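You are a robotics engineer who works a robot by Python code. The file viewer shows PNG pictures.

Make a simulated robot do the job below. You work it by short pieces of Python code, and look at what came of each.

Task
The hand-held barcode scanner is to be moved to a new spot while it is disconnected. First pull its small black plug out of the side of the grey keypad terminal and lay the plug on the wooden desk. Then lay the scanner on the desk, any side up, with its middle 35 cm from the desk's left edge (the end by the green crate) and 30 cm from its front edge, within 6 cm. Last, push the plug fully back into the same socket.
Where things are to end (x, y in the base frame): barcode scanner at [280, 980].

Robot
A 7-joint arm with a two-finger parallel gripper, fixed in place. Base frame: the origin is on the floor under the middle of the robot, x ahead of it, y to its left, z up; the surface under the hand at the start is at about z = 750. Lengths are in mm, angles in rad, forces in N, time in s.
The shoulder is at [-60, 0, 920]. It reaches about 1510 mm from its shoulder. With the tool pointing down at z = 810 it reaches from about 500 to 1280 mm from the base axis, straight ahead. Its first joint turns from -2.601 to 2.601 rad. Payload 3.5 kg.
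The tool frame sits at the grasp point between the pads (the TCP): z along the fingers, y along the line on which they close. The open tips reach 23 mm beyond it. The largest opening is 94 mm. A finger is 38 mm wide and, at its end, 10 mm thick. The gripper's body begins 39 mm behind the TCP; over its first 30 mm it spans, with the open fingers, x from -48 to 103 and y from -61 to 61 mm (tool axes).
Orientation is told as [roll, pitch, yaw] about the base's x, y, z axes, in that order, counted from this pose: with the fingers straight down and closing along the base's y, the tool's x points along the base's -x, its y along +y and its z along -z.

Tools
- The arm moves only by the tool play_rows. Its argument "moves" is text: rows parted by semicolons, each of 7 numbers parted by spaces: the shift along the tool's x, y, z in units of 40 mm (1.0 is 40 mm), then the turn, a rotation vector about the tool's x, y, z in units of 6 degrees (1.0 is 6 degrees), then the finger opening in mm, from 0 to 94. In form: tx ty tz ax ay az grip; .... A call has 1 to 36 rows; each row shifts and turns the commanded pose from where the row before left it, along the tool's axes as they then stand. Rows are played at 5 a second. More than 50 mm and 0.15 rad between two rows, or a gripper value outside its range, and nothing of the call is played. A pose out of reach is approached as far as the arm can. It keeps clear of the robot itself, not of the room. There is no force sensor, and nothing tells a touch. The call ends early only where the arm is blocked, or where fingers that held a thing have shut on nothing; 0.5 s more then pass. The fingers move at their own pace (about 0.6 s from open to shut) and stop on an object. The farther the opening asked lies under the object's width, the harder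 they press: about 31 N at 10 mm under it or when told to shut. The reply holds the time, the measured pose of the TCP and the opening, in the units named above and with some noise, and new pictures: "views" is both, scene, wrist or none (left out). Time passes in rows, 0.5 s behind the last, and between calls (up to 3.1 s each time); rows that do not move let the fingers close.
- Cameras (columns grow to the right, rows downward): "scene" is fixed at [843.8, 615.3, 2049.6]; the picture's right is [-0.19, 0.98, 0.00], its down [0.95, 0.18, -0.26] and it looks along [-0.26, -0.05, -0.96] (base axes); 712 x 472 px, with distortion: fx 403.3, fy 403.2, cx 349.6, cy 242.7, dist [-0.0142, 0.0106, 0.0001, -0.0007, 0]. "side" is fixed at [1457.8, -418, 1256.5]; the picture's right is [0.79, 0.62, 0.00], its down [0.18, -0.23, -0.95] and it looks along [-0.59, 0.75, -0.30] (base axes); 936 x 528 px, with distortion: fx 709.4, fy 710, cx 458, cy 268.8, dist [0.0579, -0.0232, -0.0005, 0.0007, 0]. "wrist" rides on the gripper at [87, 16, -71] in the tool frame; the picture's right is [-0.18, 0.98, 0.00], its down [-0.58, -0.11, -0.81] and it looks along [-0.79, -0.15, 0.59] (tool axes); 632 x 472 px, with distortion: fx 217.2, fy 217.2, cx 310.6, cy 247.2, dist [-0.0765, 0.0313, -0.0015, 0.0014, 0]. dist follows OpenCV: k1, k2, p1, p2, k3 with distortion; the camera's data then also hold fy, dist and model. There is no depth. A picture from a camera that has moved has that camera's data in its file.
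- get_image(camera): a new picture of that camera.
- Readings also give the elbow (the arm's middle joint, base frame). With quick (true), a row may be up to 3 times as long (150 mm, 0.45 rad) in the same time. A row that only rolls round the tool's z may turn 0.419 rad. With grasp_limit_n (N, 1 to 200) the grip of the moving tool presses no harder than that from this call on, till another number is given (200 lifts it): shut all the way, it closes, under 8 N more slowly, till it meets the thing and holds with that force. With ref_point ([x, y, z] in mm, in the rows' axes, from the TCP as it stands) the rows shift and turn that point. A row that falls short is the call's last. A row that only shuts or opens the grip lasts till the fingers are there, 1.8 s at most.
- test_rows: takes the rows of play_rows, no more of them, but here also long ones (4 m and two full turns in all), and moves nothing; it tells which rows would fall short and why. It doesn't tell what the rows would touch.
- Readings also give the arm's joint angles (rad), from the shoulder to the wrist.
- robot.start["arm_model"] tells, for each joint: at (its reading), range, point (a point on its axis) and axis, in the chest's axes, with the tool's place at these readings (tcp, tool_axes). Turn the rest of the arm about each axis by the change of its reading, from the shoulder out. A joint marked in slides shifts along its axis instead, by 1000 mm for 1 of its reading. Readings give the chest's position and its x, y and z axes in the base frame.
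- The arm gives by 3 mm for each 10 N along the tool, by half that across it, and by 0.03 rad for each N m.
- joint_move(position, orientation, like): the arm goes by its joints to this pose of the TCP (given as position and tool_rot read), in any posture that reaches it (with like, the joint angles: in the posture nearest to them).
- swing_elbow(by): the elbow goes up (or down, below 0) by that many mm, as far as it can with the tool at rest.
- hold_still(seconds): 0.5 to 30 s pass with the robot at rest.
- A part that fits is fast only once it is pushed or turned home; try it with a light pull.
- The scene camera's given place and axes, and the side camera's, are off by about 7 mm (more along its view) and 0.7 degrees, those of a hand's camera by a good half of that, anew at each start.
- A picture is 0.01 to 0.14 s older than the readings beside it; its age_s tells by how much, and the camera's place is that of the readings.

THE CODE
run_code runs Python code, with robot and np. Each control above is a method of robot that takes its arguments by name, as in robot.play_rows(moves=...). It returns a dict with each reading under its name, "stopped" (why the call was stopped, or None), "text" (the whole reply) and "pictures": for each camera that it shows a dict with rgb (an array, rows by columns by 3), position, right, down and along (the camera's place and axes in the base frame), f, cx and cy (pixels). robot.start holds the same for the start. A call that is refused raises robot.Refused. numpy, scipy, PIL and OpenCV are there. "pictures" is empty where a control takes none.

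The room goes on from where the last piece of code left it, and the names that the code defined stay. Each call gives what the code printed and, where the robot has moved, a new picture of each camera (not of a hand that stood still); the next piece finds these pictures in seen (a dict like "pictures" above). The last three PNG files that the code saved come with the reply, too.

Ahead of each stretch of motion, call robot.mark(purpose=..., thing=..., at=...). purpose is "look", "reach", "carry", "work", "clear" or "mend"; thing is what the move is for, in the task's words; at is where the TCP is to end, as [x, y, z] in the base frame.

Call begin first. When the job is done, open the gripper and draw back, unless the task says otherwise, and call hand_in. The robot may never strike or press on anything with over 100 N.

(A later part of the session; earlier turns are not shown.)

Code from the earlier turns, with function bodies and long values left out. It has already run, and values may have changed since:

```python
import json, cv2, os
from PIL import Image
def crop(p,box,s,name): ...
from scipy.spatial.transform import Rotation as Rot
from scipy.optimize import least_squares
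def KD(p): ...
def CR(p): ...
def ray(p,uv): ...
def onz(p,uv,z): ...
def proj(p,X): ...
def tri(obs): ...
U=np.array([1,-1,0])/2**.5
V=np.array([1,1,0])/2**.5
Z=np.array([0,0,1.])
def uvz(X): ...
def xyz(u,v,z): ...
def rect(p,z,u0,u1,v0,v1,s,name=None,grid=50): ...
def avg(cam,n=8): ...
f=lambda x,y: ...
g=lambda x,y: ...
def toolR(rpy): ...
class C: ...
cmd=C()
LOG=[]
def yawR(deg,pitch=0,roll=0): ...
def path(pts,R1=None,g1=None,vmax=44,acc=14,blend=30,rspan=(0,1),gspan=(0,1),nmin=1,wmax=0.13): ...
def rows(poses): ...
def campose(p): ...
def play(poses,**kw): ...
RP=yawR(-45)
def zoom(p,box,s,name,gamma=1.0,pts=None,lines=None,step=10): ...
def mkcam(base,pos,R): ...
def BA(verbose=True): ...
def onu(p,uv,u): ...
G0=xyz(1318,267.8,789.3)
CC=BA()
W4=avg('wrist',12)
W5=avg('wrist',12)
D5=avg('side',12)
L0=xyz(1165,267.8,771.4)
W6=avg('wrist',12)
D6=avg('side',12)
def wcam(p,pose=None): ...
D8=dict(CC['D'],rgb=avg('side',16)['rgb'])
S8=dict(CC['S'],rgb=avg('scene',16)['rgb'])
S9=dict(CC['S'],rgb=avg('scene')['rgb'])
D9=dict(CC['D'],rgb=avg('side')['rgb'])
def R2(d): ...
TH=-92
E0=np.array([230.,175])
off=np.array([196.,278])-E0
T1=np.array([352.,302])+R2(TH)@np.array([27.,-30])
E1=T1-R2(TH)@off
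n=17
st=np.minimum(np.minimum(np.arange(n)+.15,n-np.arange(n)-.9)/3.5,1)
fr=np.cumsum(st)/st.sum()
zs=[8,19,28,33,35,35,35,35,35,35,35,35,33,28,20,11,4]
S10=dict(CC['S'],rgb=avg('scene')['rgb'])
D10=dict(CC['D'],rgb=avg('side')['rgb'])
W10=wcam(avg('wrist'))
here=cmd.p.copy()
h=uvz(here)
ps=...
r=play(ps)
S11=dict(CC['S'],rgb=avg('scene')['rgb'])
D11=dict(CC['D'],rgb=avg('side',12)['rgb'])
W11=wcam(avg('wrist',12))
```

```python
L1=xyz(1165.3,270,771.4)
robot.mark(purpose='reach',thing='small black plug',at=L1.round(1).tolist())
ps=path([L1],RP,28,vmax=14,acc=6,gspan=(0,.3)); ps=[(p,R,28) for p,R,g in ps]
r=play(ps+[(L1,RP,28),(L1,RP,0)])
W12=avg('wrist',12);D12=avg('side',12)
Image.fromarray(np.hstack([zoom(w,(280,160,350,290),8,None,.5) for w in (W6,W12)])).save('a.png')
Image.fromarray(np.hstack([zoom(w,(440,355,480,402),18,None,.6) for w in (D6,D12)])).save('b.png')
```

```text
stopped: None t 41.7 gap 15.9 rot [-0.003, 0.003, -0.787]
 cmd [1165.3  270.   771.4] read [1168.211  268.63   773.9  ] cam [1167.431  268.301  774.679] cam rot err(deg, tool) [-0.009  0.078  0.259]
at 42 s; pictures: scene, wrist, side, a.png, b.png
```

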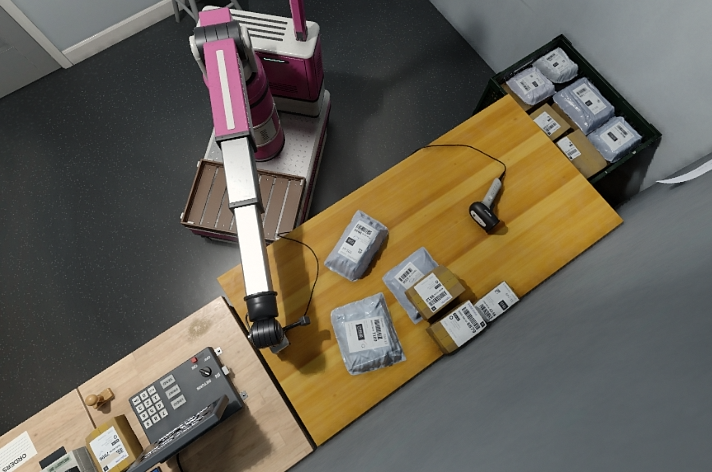

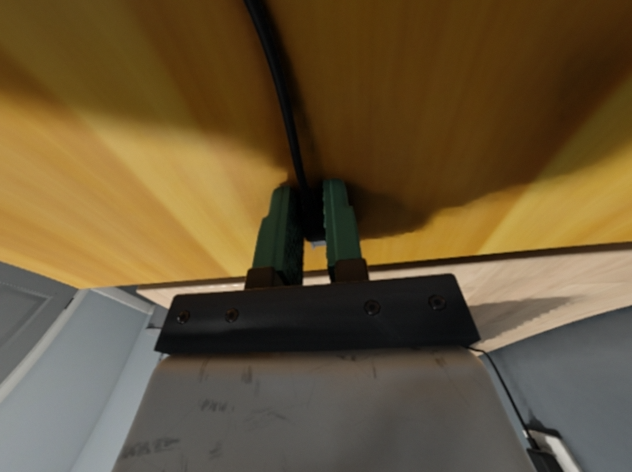

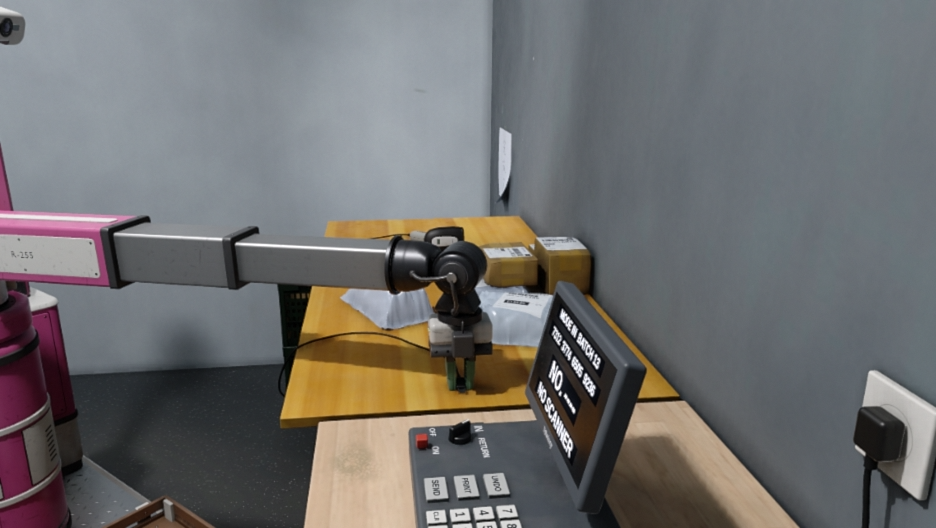

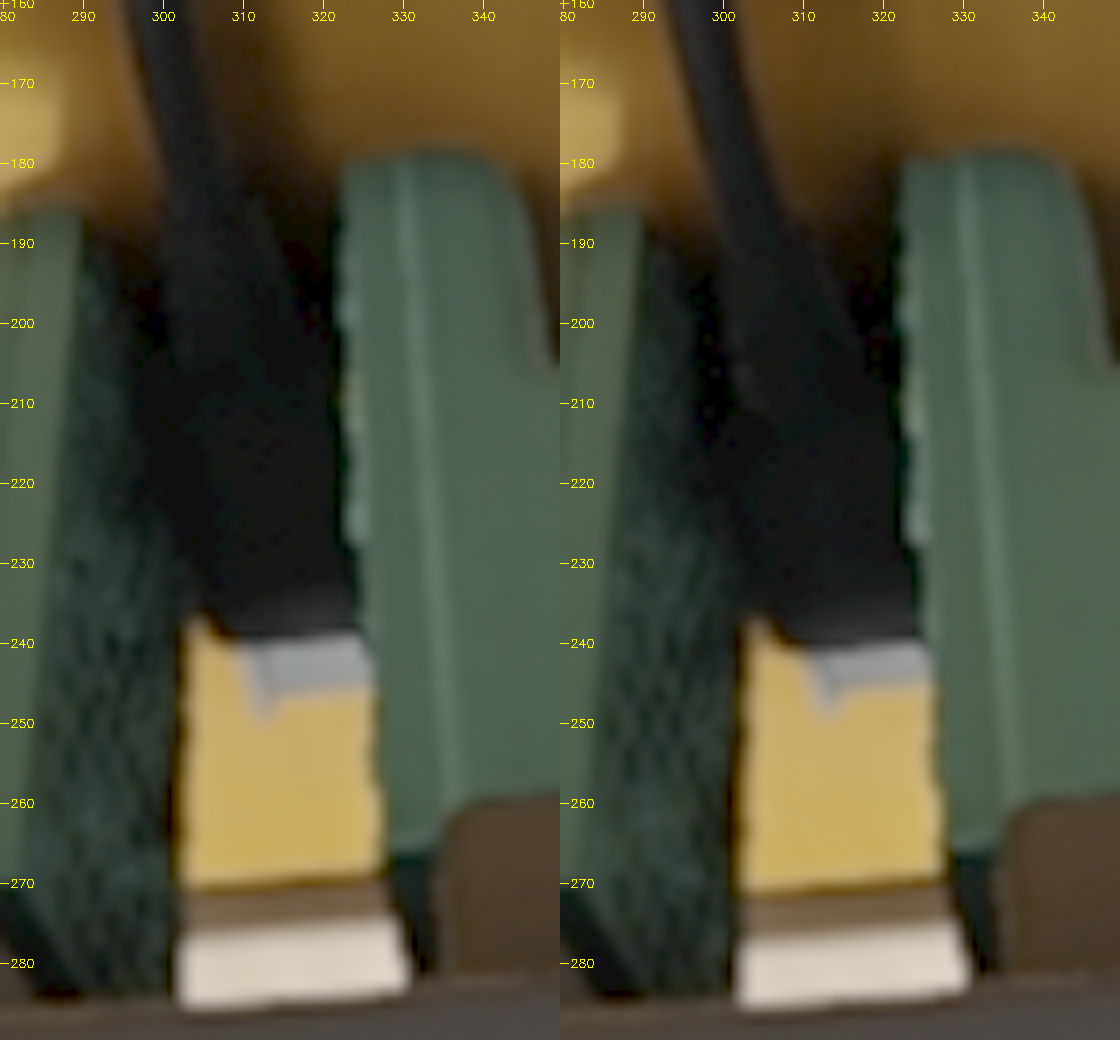

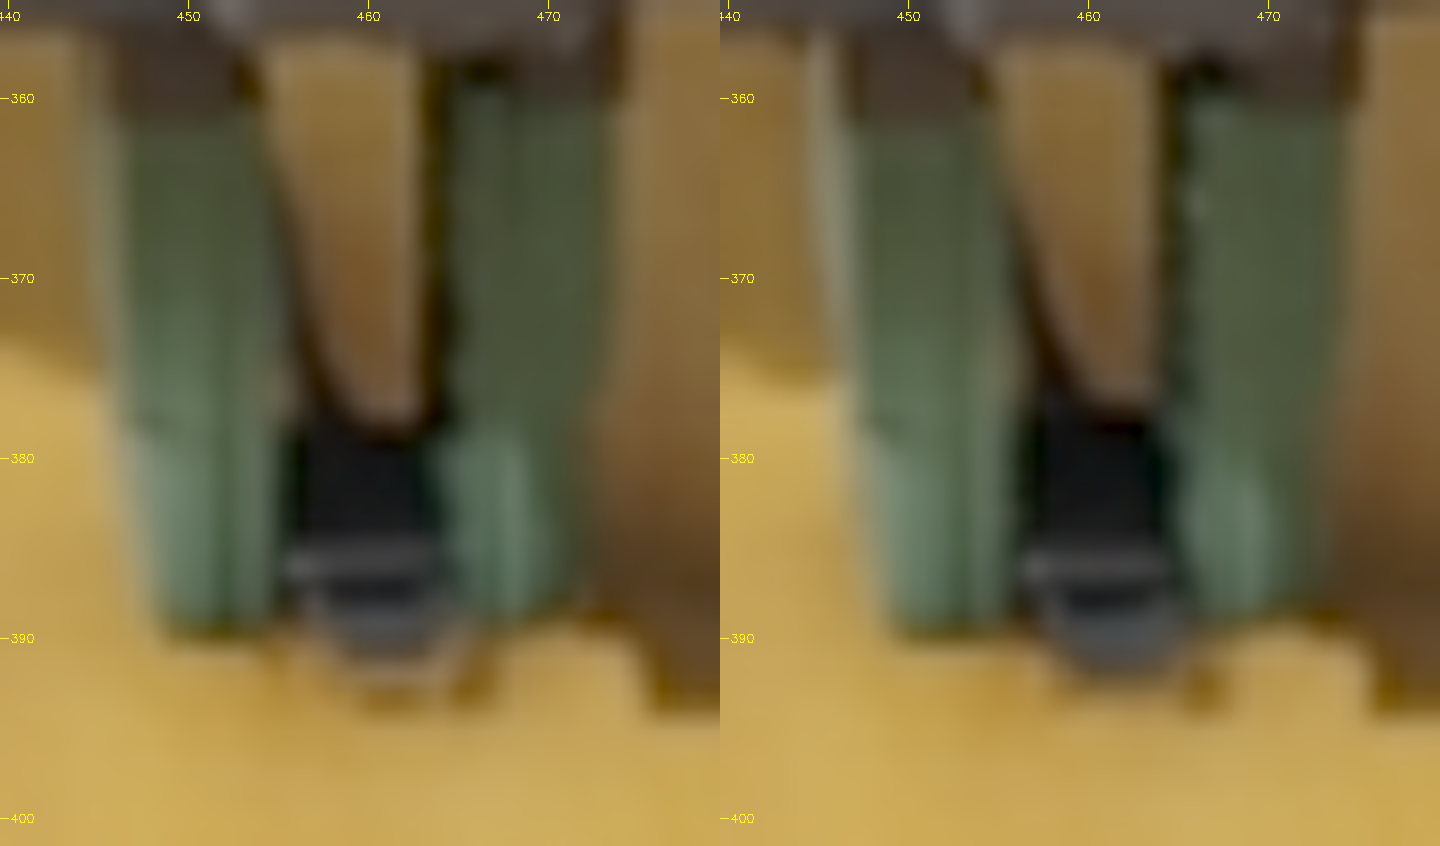

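```python
q=G0-30*U
robot.mark(purpose='carry',thing='small black plug',at=q.round(1).tolist())
r=play(path([xyz(1170,269.8,789.3),q],RP,0,vmax=18,acc=5,blend=25))
W13=avg('wrist',16);D13=avg('side',12)
Image.fromarray(np.hstack([zoom(w,(280,160,350,290),8,None,.5) for w in (W5,W13)])).save('a.png')
Image.fromarray(np.hstack([zoom(w,(450,385,490,432),18,None,.6) for w in (D5,D13)])).save('b.png')
```

```text
stopped: None t 44.2 gap 15.9 rot [-0.003, 0.005, -0.787]
 cmd [1288.   267.8  789.3] read [1290.47   265.024  790.6  ] cam [1288.141  265.373  790.283] cam rot err(deg, tool) [0.022 0.28  0.346]
at 44 s; pictures: scene, wrist, side, a.png, b.png
```

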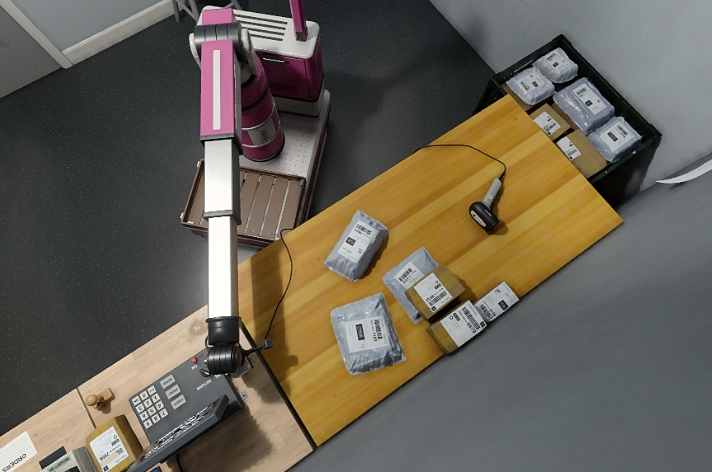

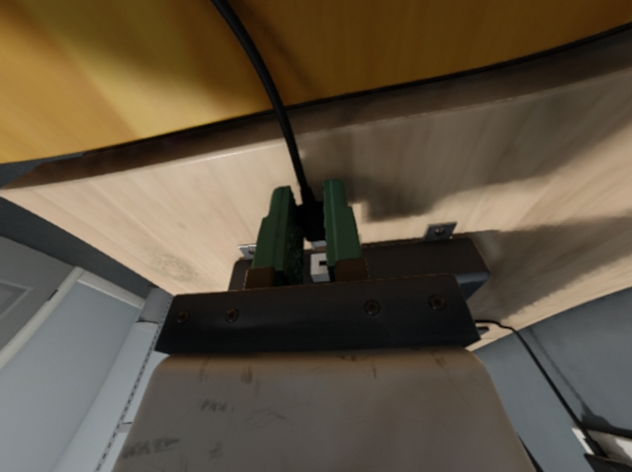

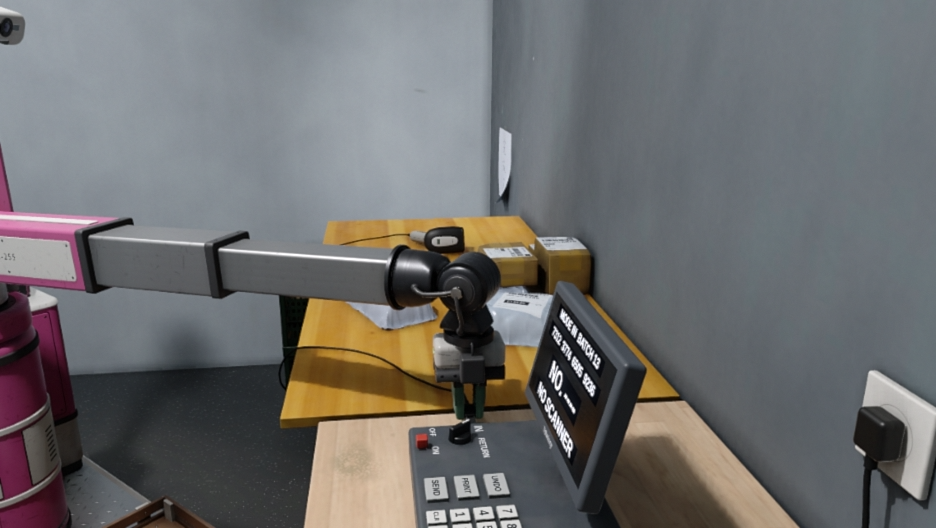

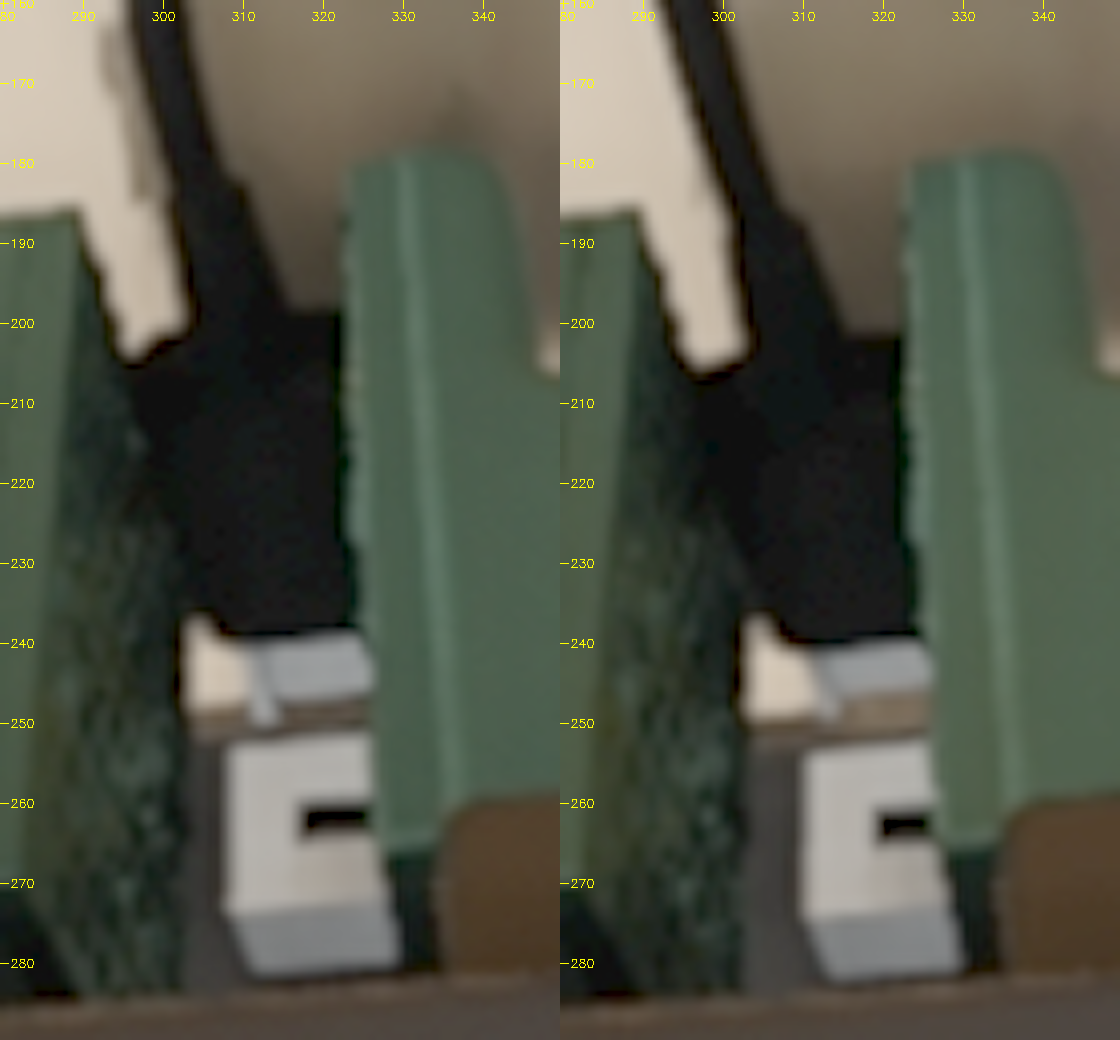

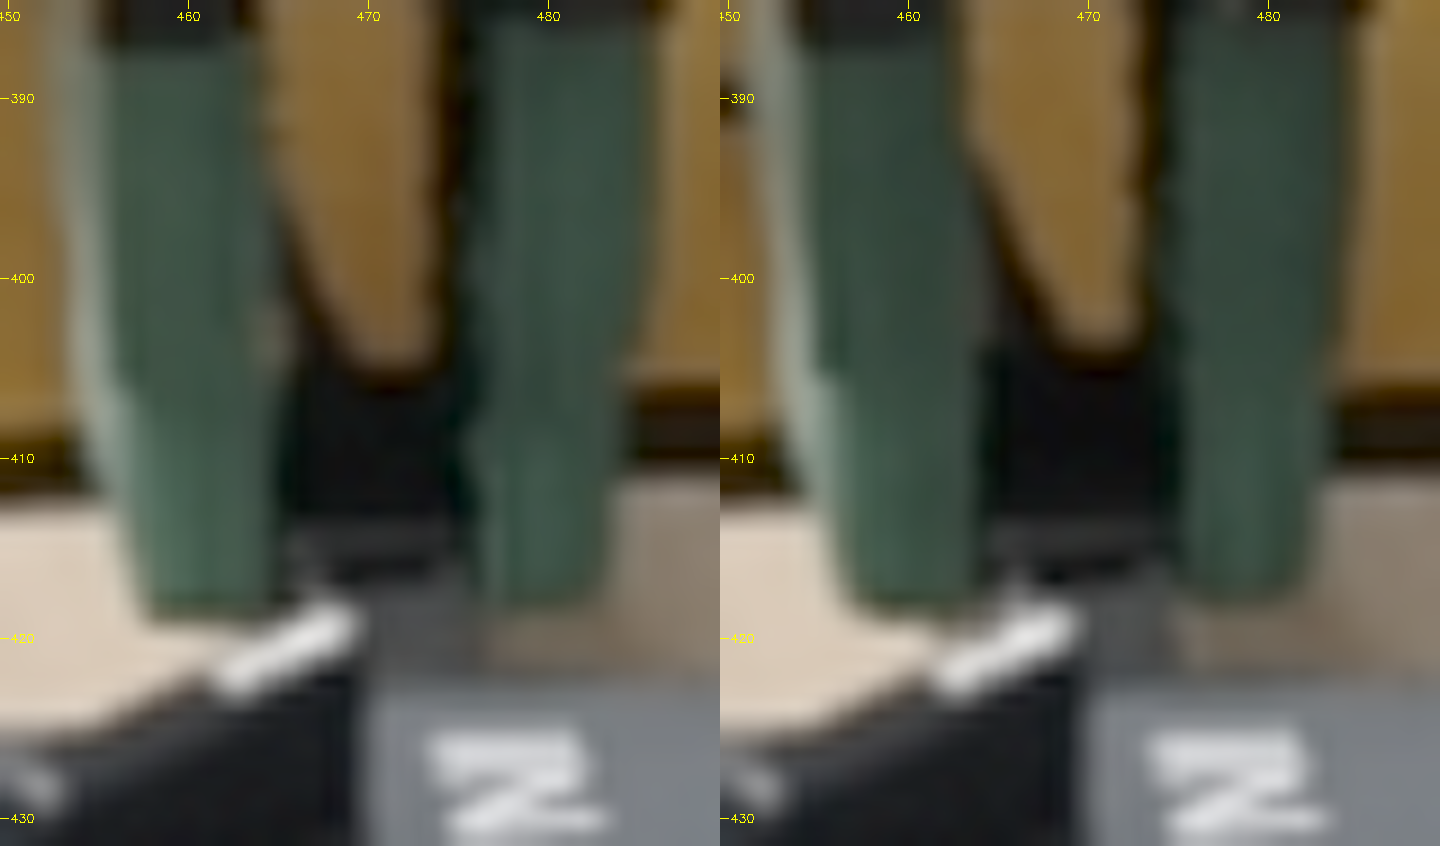

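```python
from scipy.ndimage import map_coordinates, gaussian_filter
def gray(p,s=.7): return gaussian_filter(p['rgb'].astype(float).mean(2),s)
def shift(a,b,box,only_y=False,init=(0,0)):
    A,B=gray(a,.5),gray(b,.5); yy,xx=np.mgrid[box[1]:box[3],box[0]:box[2]]; t=A[yy,xx].ravel(); t=(t-t.mean())/t.std()
    def rr(d):
        s=map_coordinates(B,[yy.ravel()+d[1],xx.ravel()+(init[0] if only_y else d[0])],order=3); return (s-s.mean())/s.std()-t
    s=least_squares(rr,np.array(init,float)+.01,diff_step=None); return s.x.round(2),round(float(np.sqrt(np.mean(s.fun**2))),2)
m={}
m['relief']=shift(W5,W13,(297,178,316,197),init=(0,3.5));m['rear']=shift(W5,W13,(316,193,321,204),True,(0,3));m['rearL']=shift(W5,W13,(297,197,306,208),False,(0,3))
m['front']=shift(W5,W13,(313,234,322,243),True);m['tip']=shift(W5,W13,(316,243,324,250),True);
m['s_fing']=shift(D6,D12,(445,380,454,394));m['s_fingtop']=shift(D6,D12,(428,342,475,362));m['s_rear']=shift(D6,D12,(459,374,463,382),True,(1,0));m['s_front']=shift(D6,D12,(457,382,464,389),True,(1,0));m['s_tip']=shift(D6,D12,(458,389,464,393),True,(1,0))
m['s2_hand']=shift(D5,D13,(432,340,508,390));m['s2_fing']=shift(D5,D13,(453,412,462,421));m['s2_rear']=shift(D5,D13,(469,401,473,409),True,(-.8,0))
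for k,v in m.items(): print(k,v)
# plug points (u,v,z) in the seated state
c4=wcam(W4,(G0,RP))
def moved(P,x):
    a=np.radians(x[2]); d=np.array([P[0]-1338,P[2]-770.3]); return np.array([1338+x[0]+d[0]*np.cos(a)+d[1]*np.sin(a),P[1],770.3+x[1]-d[0]*np.sin(a)+d[1]*np.cos(a)])
fy=m['s_fing'][0][1]
obs=[(c4,0,(1298,268,770),m['relief'][0][1],.4),(c4,0,(1310.5,273,767),m['rear'][0][1],.15),(c4,0,(1337.5,268,774),m['front'][0][1],.15),(c4,0,(1347,268,772.5),m['tip'][0][1],.25),
(CC['D'],-153,(1310.5,270,774),m['s_rear'][0][1]-fy,.15),(CC['D'],-153,(1337.5,268,774),m['s_front'][0][1]-fy,.15),(CC['D'],-153,(1350,268,769),m['s_tip'][0][1]-fy,.4),(CC['D'],-30,(1310.5,270,774),m['s2_rear'][0][1]-m['s2_fing'][0][1],.15)]
def rr(x): return np.array([((proj(c,xyz(*moved(P,x))+du*U)-proj(c,xyz(*P)+du*U))[1]-d)/s for c,du,P,d,s in obs])
s=least_squares(rr,[.1,.1,3]); PX=s.x; print('plug in hand du,dz,nose-down',s.x,s.fun,np.sqrt(np.diag(np.linalg.inv(s.jac.T@s.jac))))
zoom(W5,(0,60,632,472),2,'a.png',.7,step=50);zoom(W4,(0,60,632,472),2,'b.png',.7,step=50);
```

```text
relief (array([-0.44,  1.25]), 0.24)
rear (array([0.01, 3.04]), 0.05)
rearL (array([0.09, 3.  ]), 0.16)
front (array([0.01, 0.85]), 0.07)
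tip (array([ 0.01, -0.69]), 0.08)
s_fing (array([ 0.61, -0.04]), 0.09)
s_fingtop (array([0.83, 0.18]), 0.25)
s_rear (array([ 1.01, -0.88]), 0.09)
s_front (array([1.01, 0.32]), 0.24)
s_tip (array([1.01, 1.26]), 0.23)
s2_hand (array([-1.08, -0.19]), 0.14)
s2_fing (array([-0.83, -0.21]), 0.09)
s2_rear (array([-0.79, -1.29]), 0.11)
plug in hand du,dz,nose-down [0.445 0.016 3.653] [ 7.05  -3.145 -0.961  2.057  0.154 -1.278 -1.902  1.407] [0.111 0.108 0.272]
at 44 s; pictures: a.png, b.png
```

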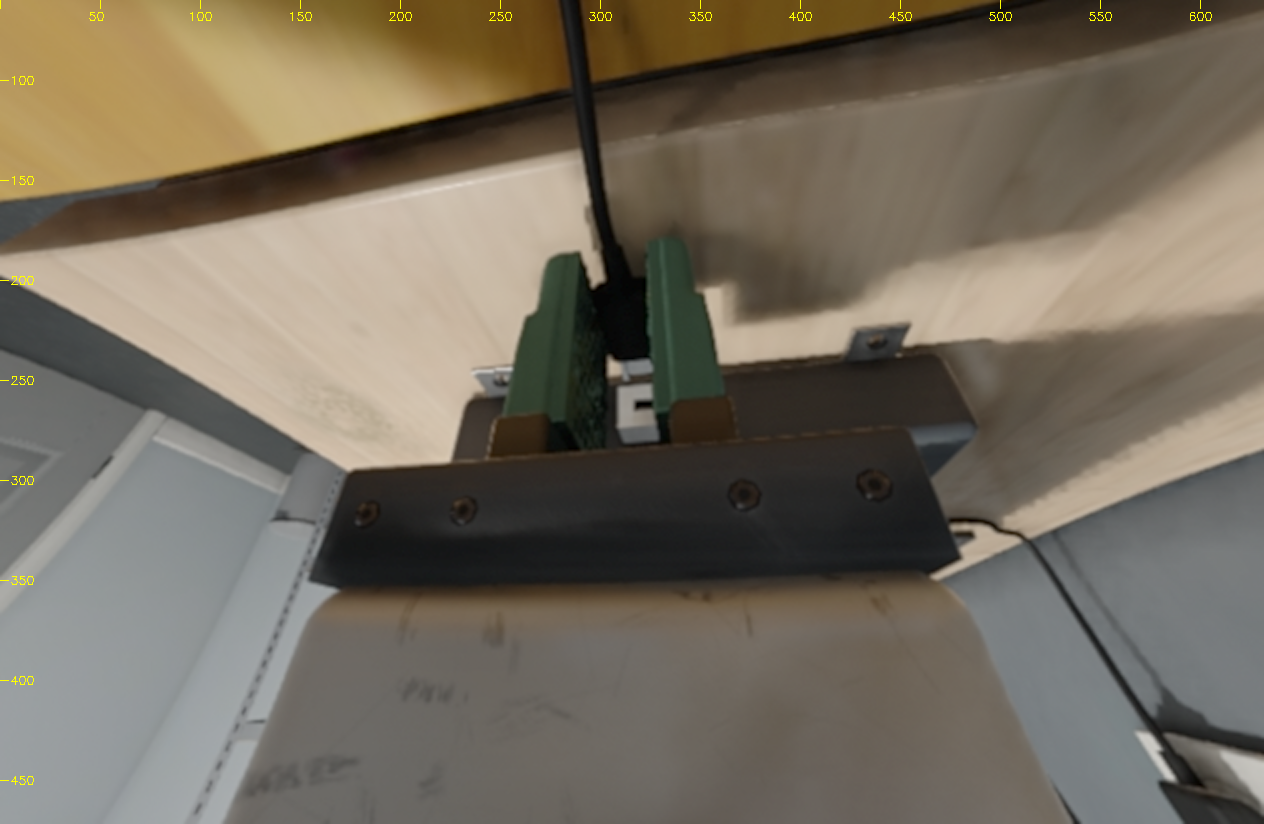

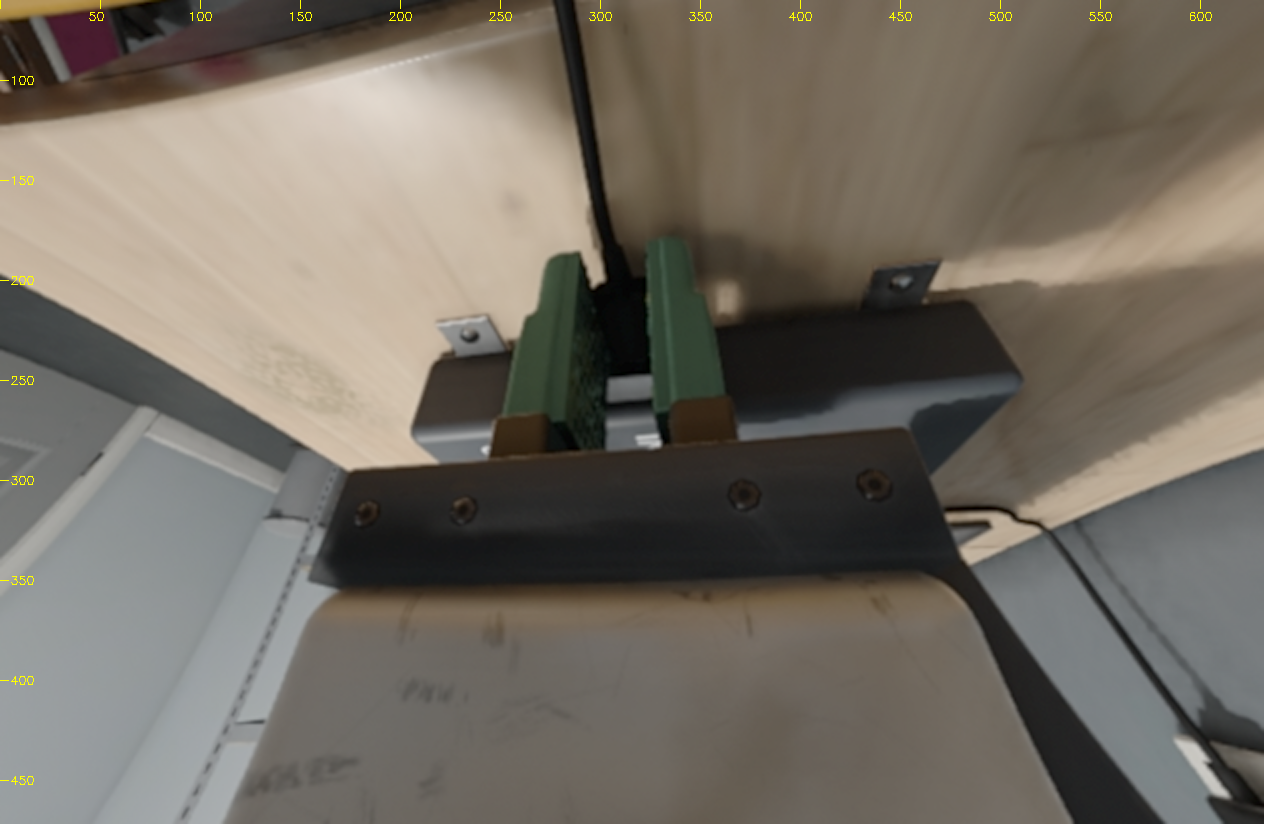

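```python
obs[0]=(c4,0,(1298,268,770),3.9,.5); s=least_squares(rr,[.1,.1,3]); PX=s.x; print('plug',s.x,s.fun)
def onplane(c,uv,ax,val):
    K,D=KD(c); n=cv2.undistortPointsIter(np.array(uv,float)[:,None],K,D,None,None,(3,100,1e-10))[:,0]
    d=np.c_[n,np.ones(len(n))]@CR(c).T; N=[U,V,Z][ax]; t=(val-uvz(c['position'])[ax])/(d@N); return c['position']+d*t[:,None]
PATCH5=[((230,240,253,256),2,749),((420,217,459,241),2,749),((305,253,324,272),0,1340),((305,270,325,282),2,779.5),((140,245,200,285),2,747.5),((5,178,45,215),2,747.5),
((60,225,100,260),2,747.5),((100,160,160,180),2,747.5),((200,135,260,158),2,747.5),((100,130,160,154),2,747.5),((420,60,480,84),2,747.5),((560,285,620,322),2,747.5),((465,262,494,295),2,787),((222,257,240,286),0,1355),((55,255,100,300),2,0),((560,415,625,465),1,612)]
PATCH4=[((214,213,250,237),2,749),((428,186,475,216),2,749),((305,241,323,264),2,779.5),((115,222,180,272),2,747.5),((20,108,90,128),2,747.5),((130,90,190,112),2,747.5),((60,225,100,260),2,747.5),((560,285,620,322),2,747.5),((480,235,518,270),2,787),((200,240,225,284),0,1355),((55,255,100,300),2,0),((580,420,628,465),1,612)]
def register(ref,refpose,patches,new,init,show=True):
    c=wcam(ref,refpose); A=gray(ref,.8); B=gray(new,.8); PP=[]
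    for b,ax,val in patches:
        yy,xx=np.mgrid[b[1]:b[3],b[0]:b[2]]; X=onplane(c,np.c_[xx.ravel(),yy.ravel()],ax,val); t=A[yy,xx].ravel()
        q=proj(wcam(new,init),X); ok=(q[:,0]>5)&(q[:,0]<626)&(q[:,1]>5)&(q[:,1]<466)
        ok[ok]=HM[q[ok,1].astype(int),q[ok,0].astype(int)]==0
        if ok.sum()>60: t=t[ok]; PP.append((X[ok],(t-t.mean())/t.std(),min(1,t.std()/25)*(300/ok.sum())**.25))
    def pose(x): return init[0]+x[:3],init[1]@Rot.from_rotvec(x[3:]/100).as_matrix()
    def f(x,each=False):
        cn=wcam(new,pose(x)); o=[]
        for X,t,w in PP:
            q=proj(cn,X); s=map_coordinates(B,[q[:,1],q[:,0]],order=1,mode='nearest'); o.append(((s-s.mean())/s.std()-t)*(1 if each else w))
        return [round(float(np.sqrt(np.mean(e**2))),2) for e in o] if each else np.concatenate(o)
    def J(x): return np.array([(f(x+e*.05)-f(x-e*.05))/.1 for e in np.eye(6)]).T
    s=least_squares(f,np.zeros(6),J,loss='soft_l1',f_scale=.2); p,R=pose(s.x)
    if show: print(uvz(p),np.degrees(Rot.from_matrix(RP.T@R).as_rotvec()),f(s.x,True))
    return p,R
HM=np.zeros((472,632),np.uint8)
cv2.fillPoly(HM,[np.array([(268,182),(292,182),(304,230),(304,283),(324,283),(322,176),(347,176),(371,272),(462,270),(483,340),(590,472),(105,472),(150,345),(170,290),(241,286),(243,262)])],1)
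cv2.fillPoly(HM,[np.array([(290,180),(326,180),(326,252),(303,252)])],1)
HM0=HM.copy()
P4=(G0.copy(),RP.copy())
P5=register(W4,P4,PATCH4,W5,(G0-30*U,RP))
P13=register(W5,P5,PATCH5,W13,(cmd.p,cmd.R))
P13b=register(W4,P4,PATCH4,W13,(cmd.p,cmd.R))
# slot as seen in W5
print('slot corners',[uvz(onu(wcam(W5,P5),q,1340)) for q in [(317,260.4),(317.2,264.7)]],'collar',[uvz(onu(wcam(W5,P5),q,1340)) for q in [(307.7,252.3),(307.5,273.8)]])
for nm,Pp in (('fing',[-19,-12,23]),('box',[-48,0,-39])):
    print(nm,proj(CC['D'],P13[0]+P13[1]@Pp)-proj(CC['D'],P5[0]+P5[1]@Pp))
```

```text
plug [ 0.564 -0.141  4.47 ] [ 1.899 -0.282 -1.13   1.183 -0.374 -0.351 -1.354  0.879]
[1288.29   266.93   788.637] [ 0.008 -0.065 -0.202] [0.33, 0.62, 1.55, 0.07, 0.11, 0.22, 0.11, 0.06, 0.56, 0.04, 0.21, 0.15]
[1287.354  265.726  788.846] [-0.034  0.328 -0.051] [0.06, 0.06, 0.1, 0.08, 0.02, 0.03, 0.02, 0.03, 0.03, 0.03, 0.06, 0.04, 0.1, 0.02, 0.04, 0.07]
[1287.369  265.6    788.849] [-0.041  0.342 -0.062] [0.32, 0.6, 1.52, 0.07, 0.12, 0.22, 0.09, 0.06, 0.52, 0.04, 0.21, 0.14]
slot corners [array([1340.   ,  261.74 ,  768.921]), array([1340.   ,  261.831,  772.79 ])] collar [array([1340.   ,  254.4  ,  760.467]), array([1340.   ,  254.421,  779.908])]
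fing [-0.983 -0.395]
box [-1.084 -0.09 ]
at 44 s; pictures: none, as the robot has not moved
```

```python
PATCH4g=[p for i,p in enumerate(PATCH4) if i not in (1,2,8)]
P5=register(W4,P4,PATCH4g,W5,(G0-30*U,RP)); P13=register(W5,P5,PATCH5,W13,(cmd.p,cmd.R))
piv=xyz(1338,267.8,770.3); Ri=Rot.from_rotvec(-np.radians(PX[2])*V).as_matrix()
HS=(piv+Ri@(G0-piv-PX[0]*U-PX[1]*Z),Ri@RP); print('seated hand',uvz(HS[0]))
TIP=HS[1].T@(xyz(1351,267.8,770.3)-HS[0])
def corrected(want,meas): return want[0]-(meas[0]-cmd.p), cmd.R@meas[1].T@want[1]
q,R=corrected((HS[0]-15*U,HS[1]),P13); print(uvz(q))
robot.mark(purpose='carry',thing='small black plug',at=q.round(1).tolist())
r=play(path([q],R,0,vmax=5,acc=2.5))
W14=avg('wrist',16);D14=avg('side',12)
i0=(HS[0]-15*U,HS[1])
P14=register(W5,P5,PATCH5,W14,i0);P14b=register(W4,P4,PATCH4g,W14,i0)
for P in (P14,P14b): print('tip',uvz(P[0]+P[1]@TIP))
zoom(W14,(280,180,350,290),9,'a.png',.5);zoom(D14,(440,375,500,435),14,'b.png',.6);
```

```text
[1288.211  267.304  788.713] [ 0.028 -0.054 -0.175] [0.33, 0.07, 0.09, 0.24, 0.11, 0.06, 0.08, 0.19, 0.14]
[1287.274  266.1    788.923] [-0.014  0.34  -0.024] [0.06, 0.06, 0.1, 0.08, 0.02, 0.03, 0.02, 0.03, 0.03, 0.03, 0.06, 0.04, 0.1, 0.02, 0.04, 0.07]
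seated hand [1316.007  267.8    787.78 ]
[1301.733  269.5    788.157]
stopped: None t 45.8 gap 15.9 rot [0.005, -0.085, -0.786]
 cmd [1301.733  269.5    788.157] read [1304.966  265.801  789.7  ] cam [1303.662  266.822  789.765] cam rot err(deg, tool) [-0.31  -0.004  0.185]
[1301.334  267.702  787.784] [-0.283 -4.507 -0.04 ] [0.12, 0.26, 0.27, 0.59, 0.06, 0.15, 0.04, 0.03, 0.09, 0.35, 0.06, 0.19, 0.03, 0.33, 0.11]
[1301.278  267.9    787.973] [-0.276 -4.473 -0.002] [0.25, 0.07, 0.06, 0.22, 0.36, 0.08, 0.08, 0.37, 0.14]
tip [1336.338  267.819  770.327]
tip [1336.272  267.992  770.496]
at 46 s; pictures: scene, wrist, side, a.png, b.png
```

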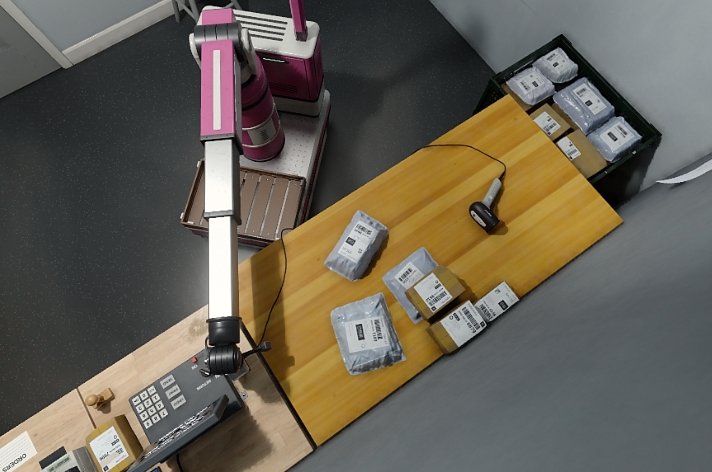

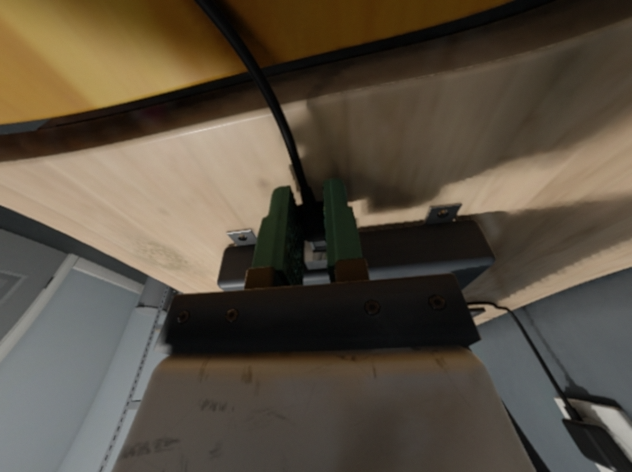

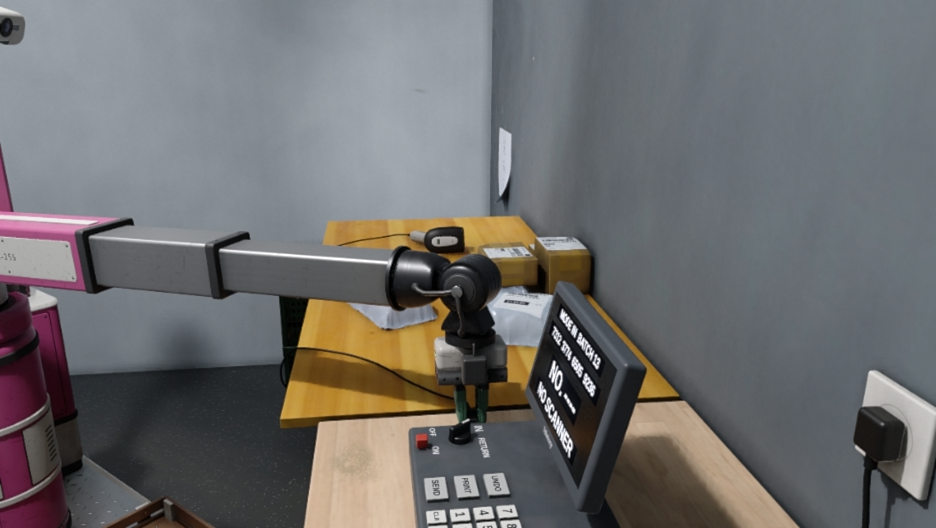

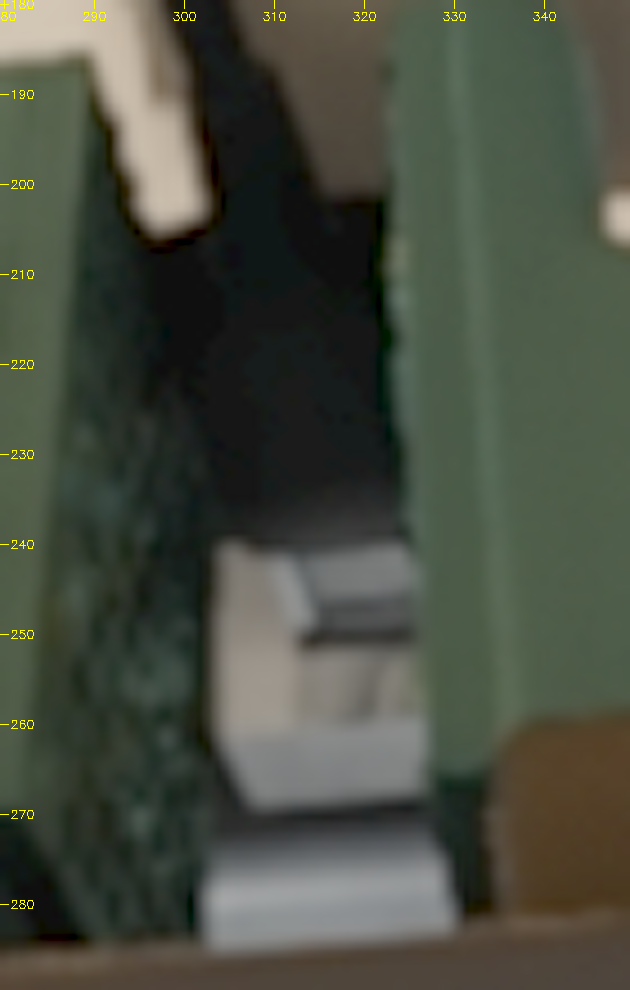

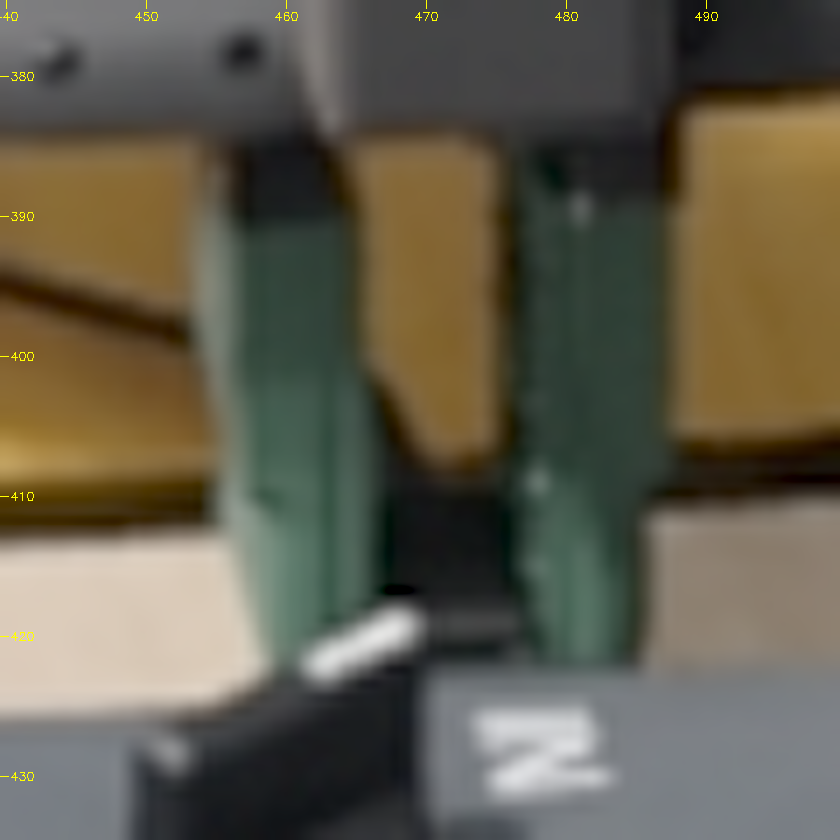

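```python
Q14=cmd.p.copy(); q=Q14+18*U
robot.mark(purpose='work',thing='small black plug',at=q.round(1).tolist())
r=play(path([q],cmd.R,0,vmax=2.5,acc=2))
W15=avg('wrist',16);D15=avg('side',8)
P15=register(W4,P4,PATCH4g,W15,HS);print('tip',uvz(P15[0]+P15[1]@TIP))
print('slip',shift(W14,W15,(316,196,321,207),True),shift(W14,W15,(297,200,306,211)))
Image.fromarray(np.hstack([zoom(w,(280,160,350,290),8,None,.5) for w in (W4,W15)])).save('a.png')
```

```text
stopped: None t 47.8 gap 15.9 rot [0.001, -0.072, -0.786]
 cmd [1319.733  269.5    788.157] read [1316.491  267.286  790.5  ] cam [1315.134  267.434  790.922] cam rot err(deg, tool) [-0.312  0.77   0.066]
[1312.69   267.72   788.187] [-0.288 -3.808  0.01 ] [0.17, 0.05, 0.05, 0.16, 0.27, 0.06, 0.06, 0.22, 0.08]
tip [1347.479  267.81   770.304]
slip (array([0.01, 0.13]), 0.04) (array([0.01, 0.04]), 0.01)
at 48 s; pictures: scene, wrist, side, a.png
```

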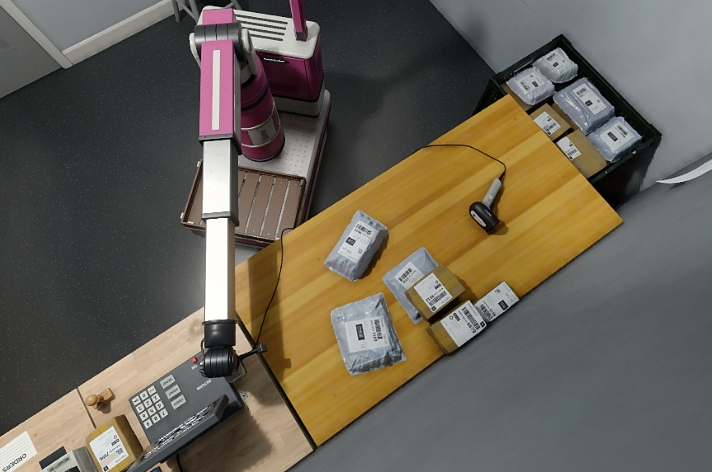

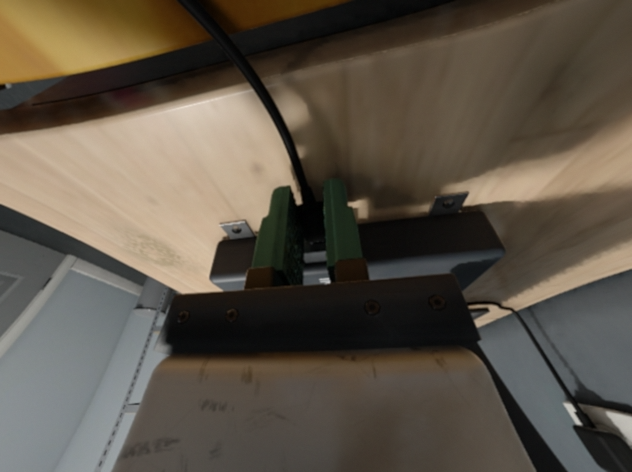

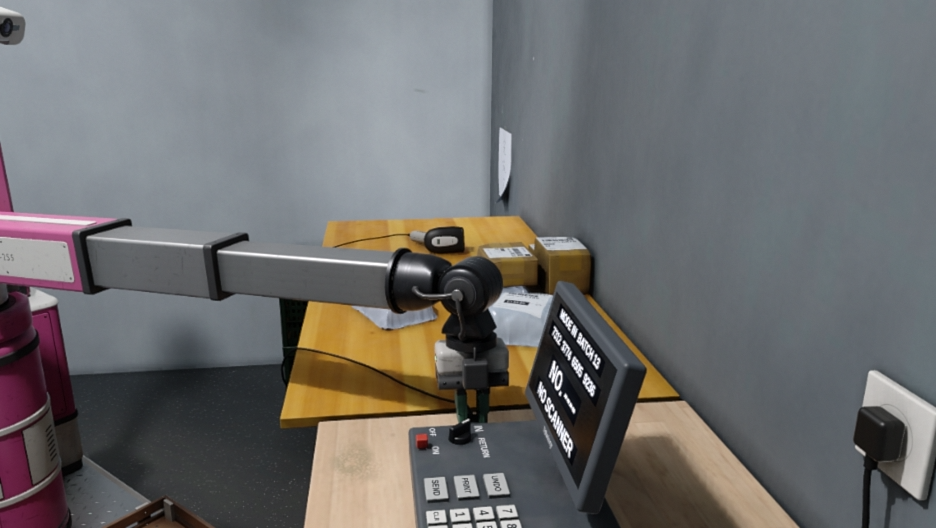

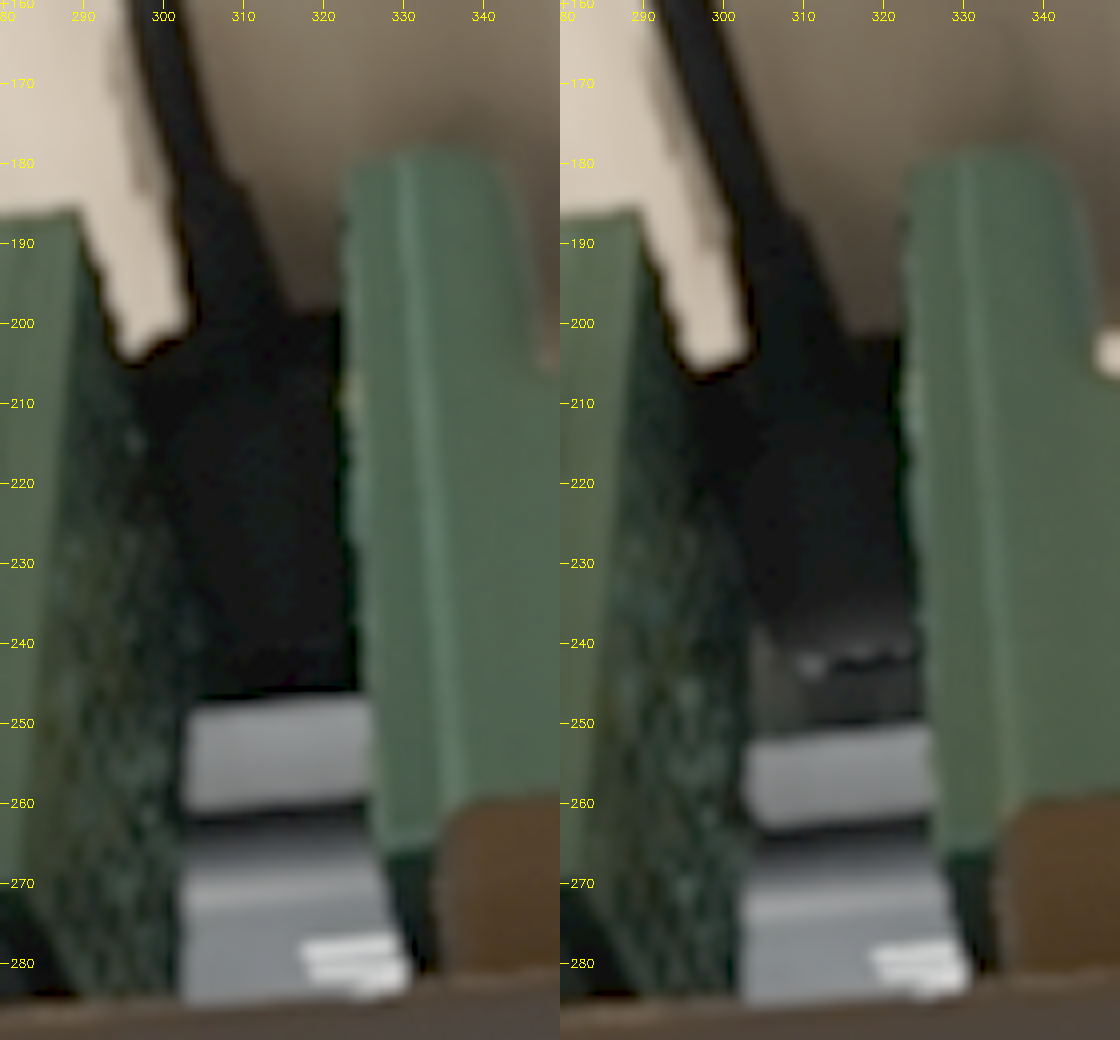

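```python
AM=robot.start['arm_model']
def FK(qj):
    p=np.array(AM['tcp'],float);R=np.array(AM['tool_axes']).T
    for i in range(6,-1,-1):
        d=qj[i]-AM['at'][i];ax=np.array(AM['axis'][i]);pt=np.array(AM['point'][i])
        if AM['slides'][i]: p=p+ax*d*1000
        else: M=Rot.from_rotvec(ax*d).as_matrix();p=pt+M@(p-pt);R=M@R
    return p+[-60,0,920],R
for cp,cR,r,a,b in LOG:
    p,R=FK(r['joint angles']); print(r['t'],'read-cmd',uvz(r['position'])-uvz(cp),'fk-cmd',uvz(p)-uvz(cp),np.degrees(Rot.from_matrix(cR.T@R).as_rotvec()),r['joint angles'],r['chest position'],r['chest axes'][0][1:],r['chest axes'][1][2])
print(LOG[-1][2]['text'])
print(shift(D14,D15,(440,250,505,300)),shift(D14,D15,(380,245,420,310)),shift(D14,D15,(200,230,250,300)),shift(D14,D15,(70,210,120,295)),shift(D14,D15,(0,380,70,500)),shift(D14,D15,(530,280,650,500)))
```

```text
6.7 read-cmd [ 2.83  -0.855  2.2  ] fk-cmd [ 5.857 -1.852  3.696] [-0.12  -0.049 -0.017] [-0.363, 1.686, 0.187, 0.269, -0.002, -1.684, 1.148] [-60.8, 0.5, 919.4] [-0.0001, 0.0001] -0.0008
8.8 read-cmd [ 2.087 -0.784  2.8  ] fk-cmd [ 6.632 -0.545  3.501] [ 0.021 -0.048  0.038] [-0.279, 1.635, 0.208, 0.288, -0.003, -1.635, 1.065] [-60.8, 0.4, 919.4] [-0.0001, 0.0001] -0.0007
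9.9 read-cmd [ 3.583 -1.362  1.9  ] fk-cmd [ 4.6   -1.873  3.547] [ 0.072 -0.019 -0.023] [-0.269, 1.613, 0.209, 0.29, -0.003, -1.614, 1.054] [-60.8, 0.4, 919.4] [0.0001, 0.0001] -0.0007
10.5 read-cmd [ 4.007 -1.504  2.   ] fk-cmd [ 4.6   -1.873  3.547] [ 0.072 -0.019 -0.023] [-0.269, 1.613, 0.209, 0.29, -0.003, -1.614, 1.054] [-60.8, 0.4, 919.4] [0.0, 0.0001] -0.0007
12.2 read-cmd [3.884 0.193 1.7  ] fk-cmd [ 5.238 -3.91   2.923] [ 0.069 -0.022  0.034] [-0.293, 1.613, 0.202, 0.281, -0.003, -1.614, 1.079] [-60.8, 0.5, 919.4] [0.0, 0.0001] -0.0007
14.7 read-cmd [ 2.716 -1.221  0.5  ] fk-cmd [ 6.13  -1.537  3.381] [ 0.107 -0.014 -0.026] [-0.405, 1.597, 0.178, 0.255, -0.003, -1.599, 1.19] [-60.8, 0.6, 919.4] [0.0, 0.0002] -0.0008
15.3 read-cmd [ 2.504 -1.433  1.2  ] fk-cmd [ 5.036 -2.882  3.328] [-0.063  0.103 -0.03 ] [-0.405, 1.597, 0.178, 0.253, 0.0, -1.597, 1.19] [-60.9, 0.6, 919.4] [0.0, 0.0002] -0.0009
21.7 read-cmd [ 3.041 -2.158  1.   ] fk-cmd [ 5.238 -4.388  8.643] [-0.107 -0.208 -0.04 ] [-1.374, 1.667, 0.25, 0.309, 0.0, -1.665, 0.232] [-60.3, 2.3, 919.4] [0.0001, 0.0006] -0.002
24.3 read-cmd [ 4.889 -2.158  1.   ] fk-cmd [ 7.173 -3.74   8.621] [ 0.323 -0.131 -0.541] [-1.374, 1.606, 0.248, 0.307, -0.007, -1.607, 0.223] [-60.3, 2.2, 919.4] [-0.0001, 0.0006] -0.0018
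29.6 read-cmd [ 2.496 -2.979  5.3  ] fk-cmd [ 6.314 -3.579  8.888] [-0.028 -0.218  0.104] [-1.274, 1.609, 0.218, 0.272, -0.005, -1.611, 1.74] [-60.3, 1.9, 919.4] [0.0, 0.0006] -0.0015
39.9 read-cmd [ 2.11  -3.406  1.   ] fk-cmd [ 4.926 -4.987  3.468] [0.034 0.326 0.187] [-0.407, 1.639, 0.194, 0.237, 0.003, -1.642, 1.196] [-59.7, 0.2, 919.6] [-0.0001, 0.0001] -0.0009
41.7 read-cmd [ 2.911 -1.37   2.5  ] fk-cmd [ 4.596 -4.505  3.356] [0.054 0.273 0.081] [-0.405, 1.597, 0.195, 0.237, 0.002, -1.6, 1.192] [-59.7, 0.2, 919.6] [0.0, 0.0002] -0.0008
44.2 read-cmd [ 2.47  -2.776  1.3  ] fk-cmd [ 3.846 -4.688  2.883] [0.035 0.284 0.079] [-0.293, 1.613, 0.22, 0.262, 0.002, -1.616, 1.08] [-59.7, 0.0, 919.6] [0.0, 0.0001] -0.0007
45.8 read-cmd [ 3.233 -3.699  1.543] fk-cmd [ 5.952 -3.761  2.635] [-0.244  0.14   0.153] [-0.293, 1.611, 0.222, 0.262, -0.072, -1.569, 1.08] [-59.7, 0.0, 919.6] [0.0, 0.0001] -0.0007
47.8 read-cmd [-3.241 -2.214  2.343] fk-cmd [-0.425 -4.389  2.694] [-0.241  0.829  0.034] [-0.281, 1.611, 0.225, 0.265, -0.061, -1.574, 1.066] [-60.0, 0.5, 919.6] [0.0003, 0.0003] -0.0011
t: 47.8
position: [937.9, 279.1, 790.5]
tool_rot: [0.001, -0.072, -0.786]
finger_gap: 15.9
joint angles: [-0.281, 1.611, 0.225, 0.265, -0.061, -1.574, 1.066]
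elbow: [834.1, 257.4, 957.9]
joints allow a turn about the tool's z of: [1.92, -4.014]
chest position: [-60.0, 0.5, 919.6]
chest axes: [[1.0, 0.0003, 0.0003], [-0.0003, 1.0, -0.0011], [-0.0003, 0.0011, 1.0]]
(array([0.86, 2.67]), 0.37) (array([0.02, 2.51]), 0.1) (array([-1.85,  1.4 ]), 0.08) (array([-2.62,  0.62]), 0.06) (array([ 0.12, -0.1 ]), 0.04) (array([-0.,  0.]), 0.02)
at 48 s; pictures: none, as the robot has not moved
```

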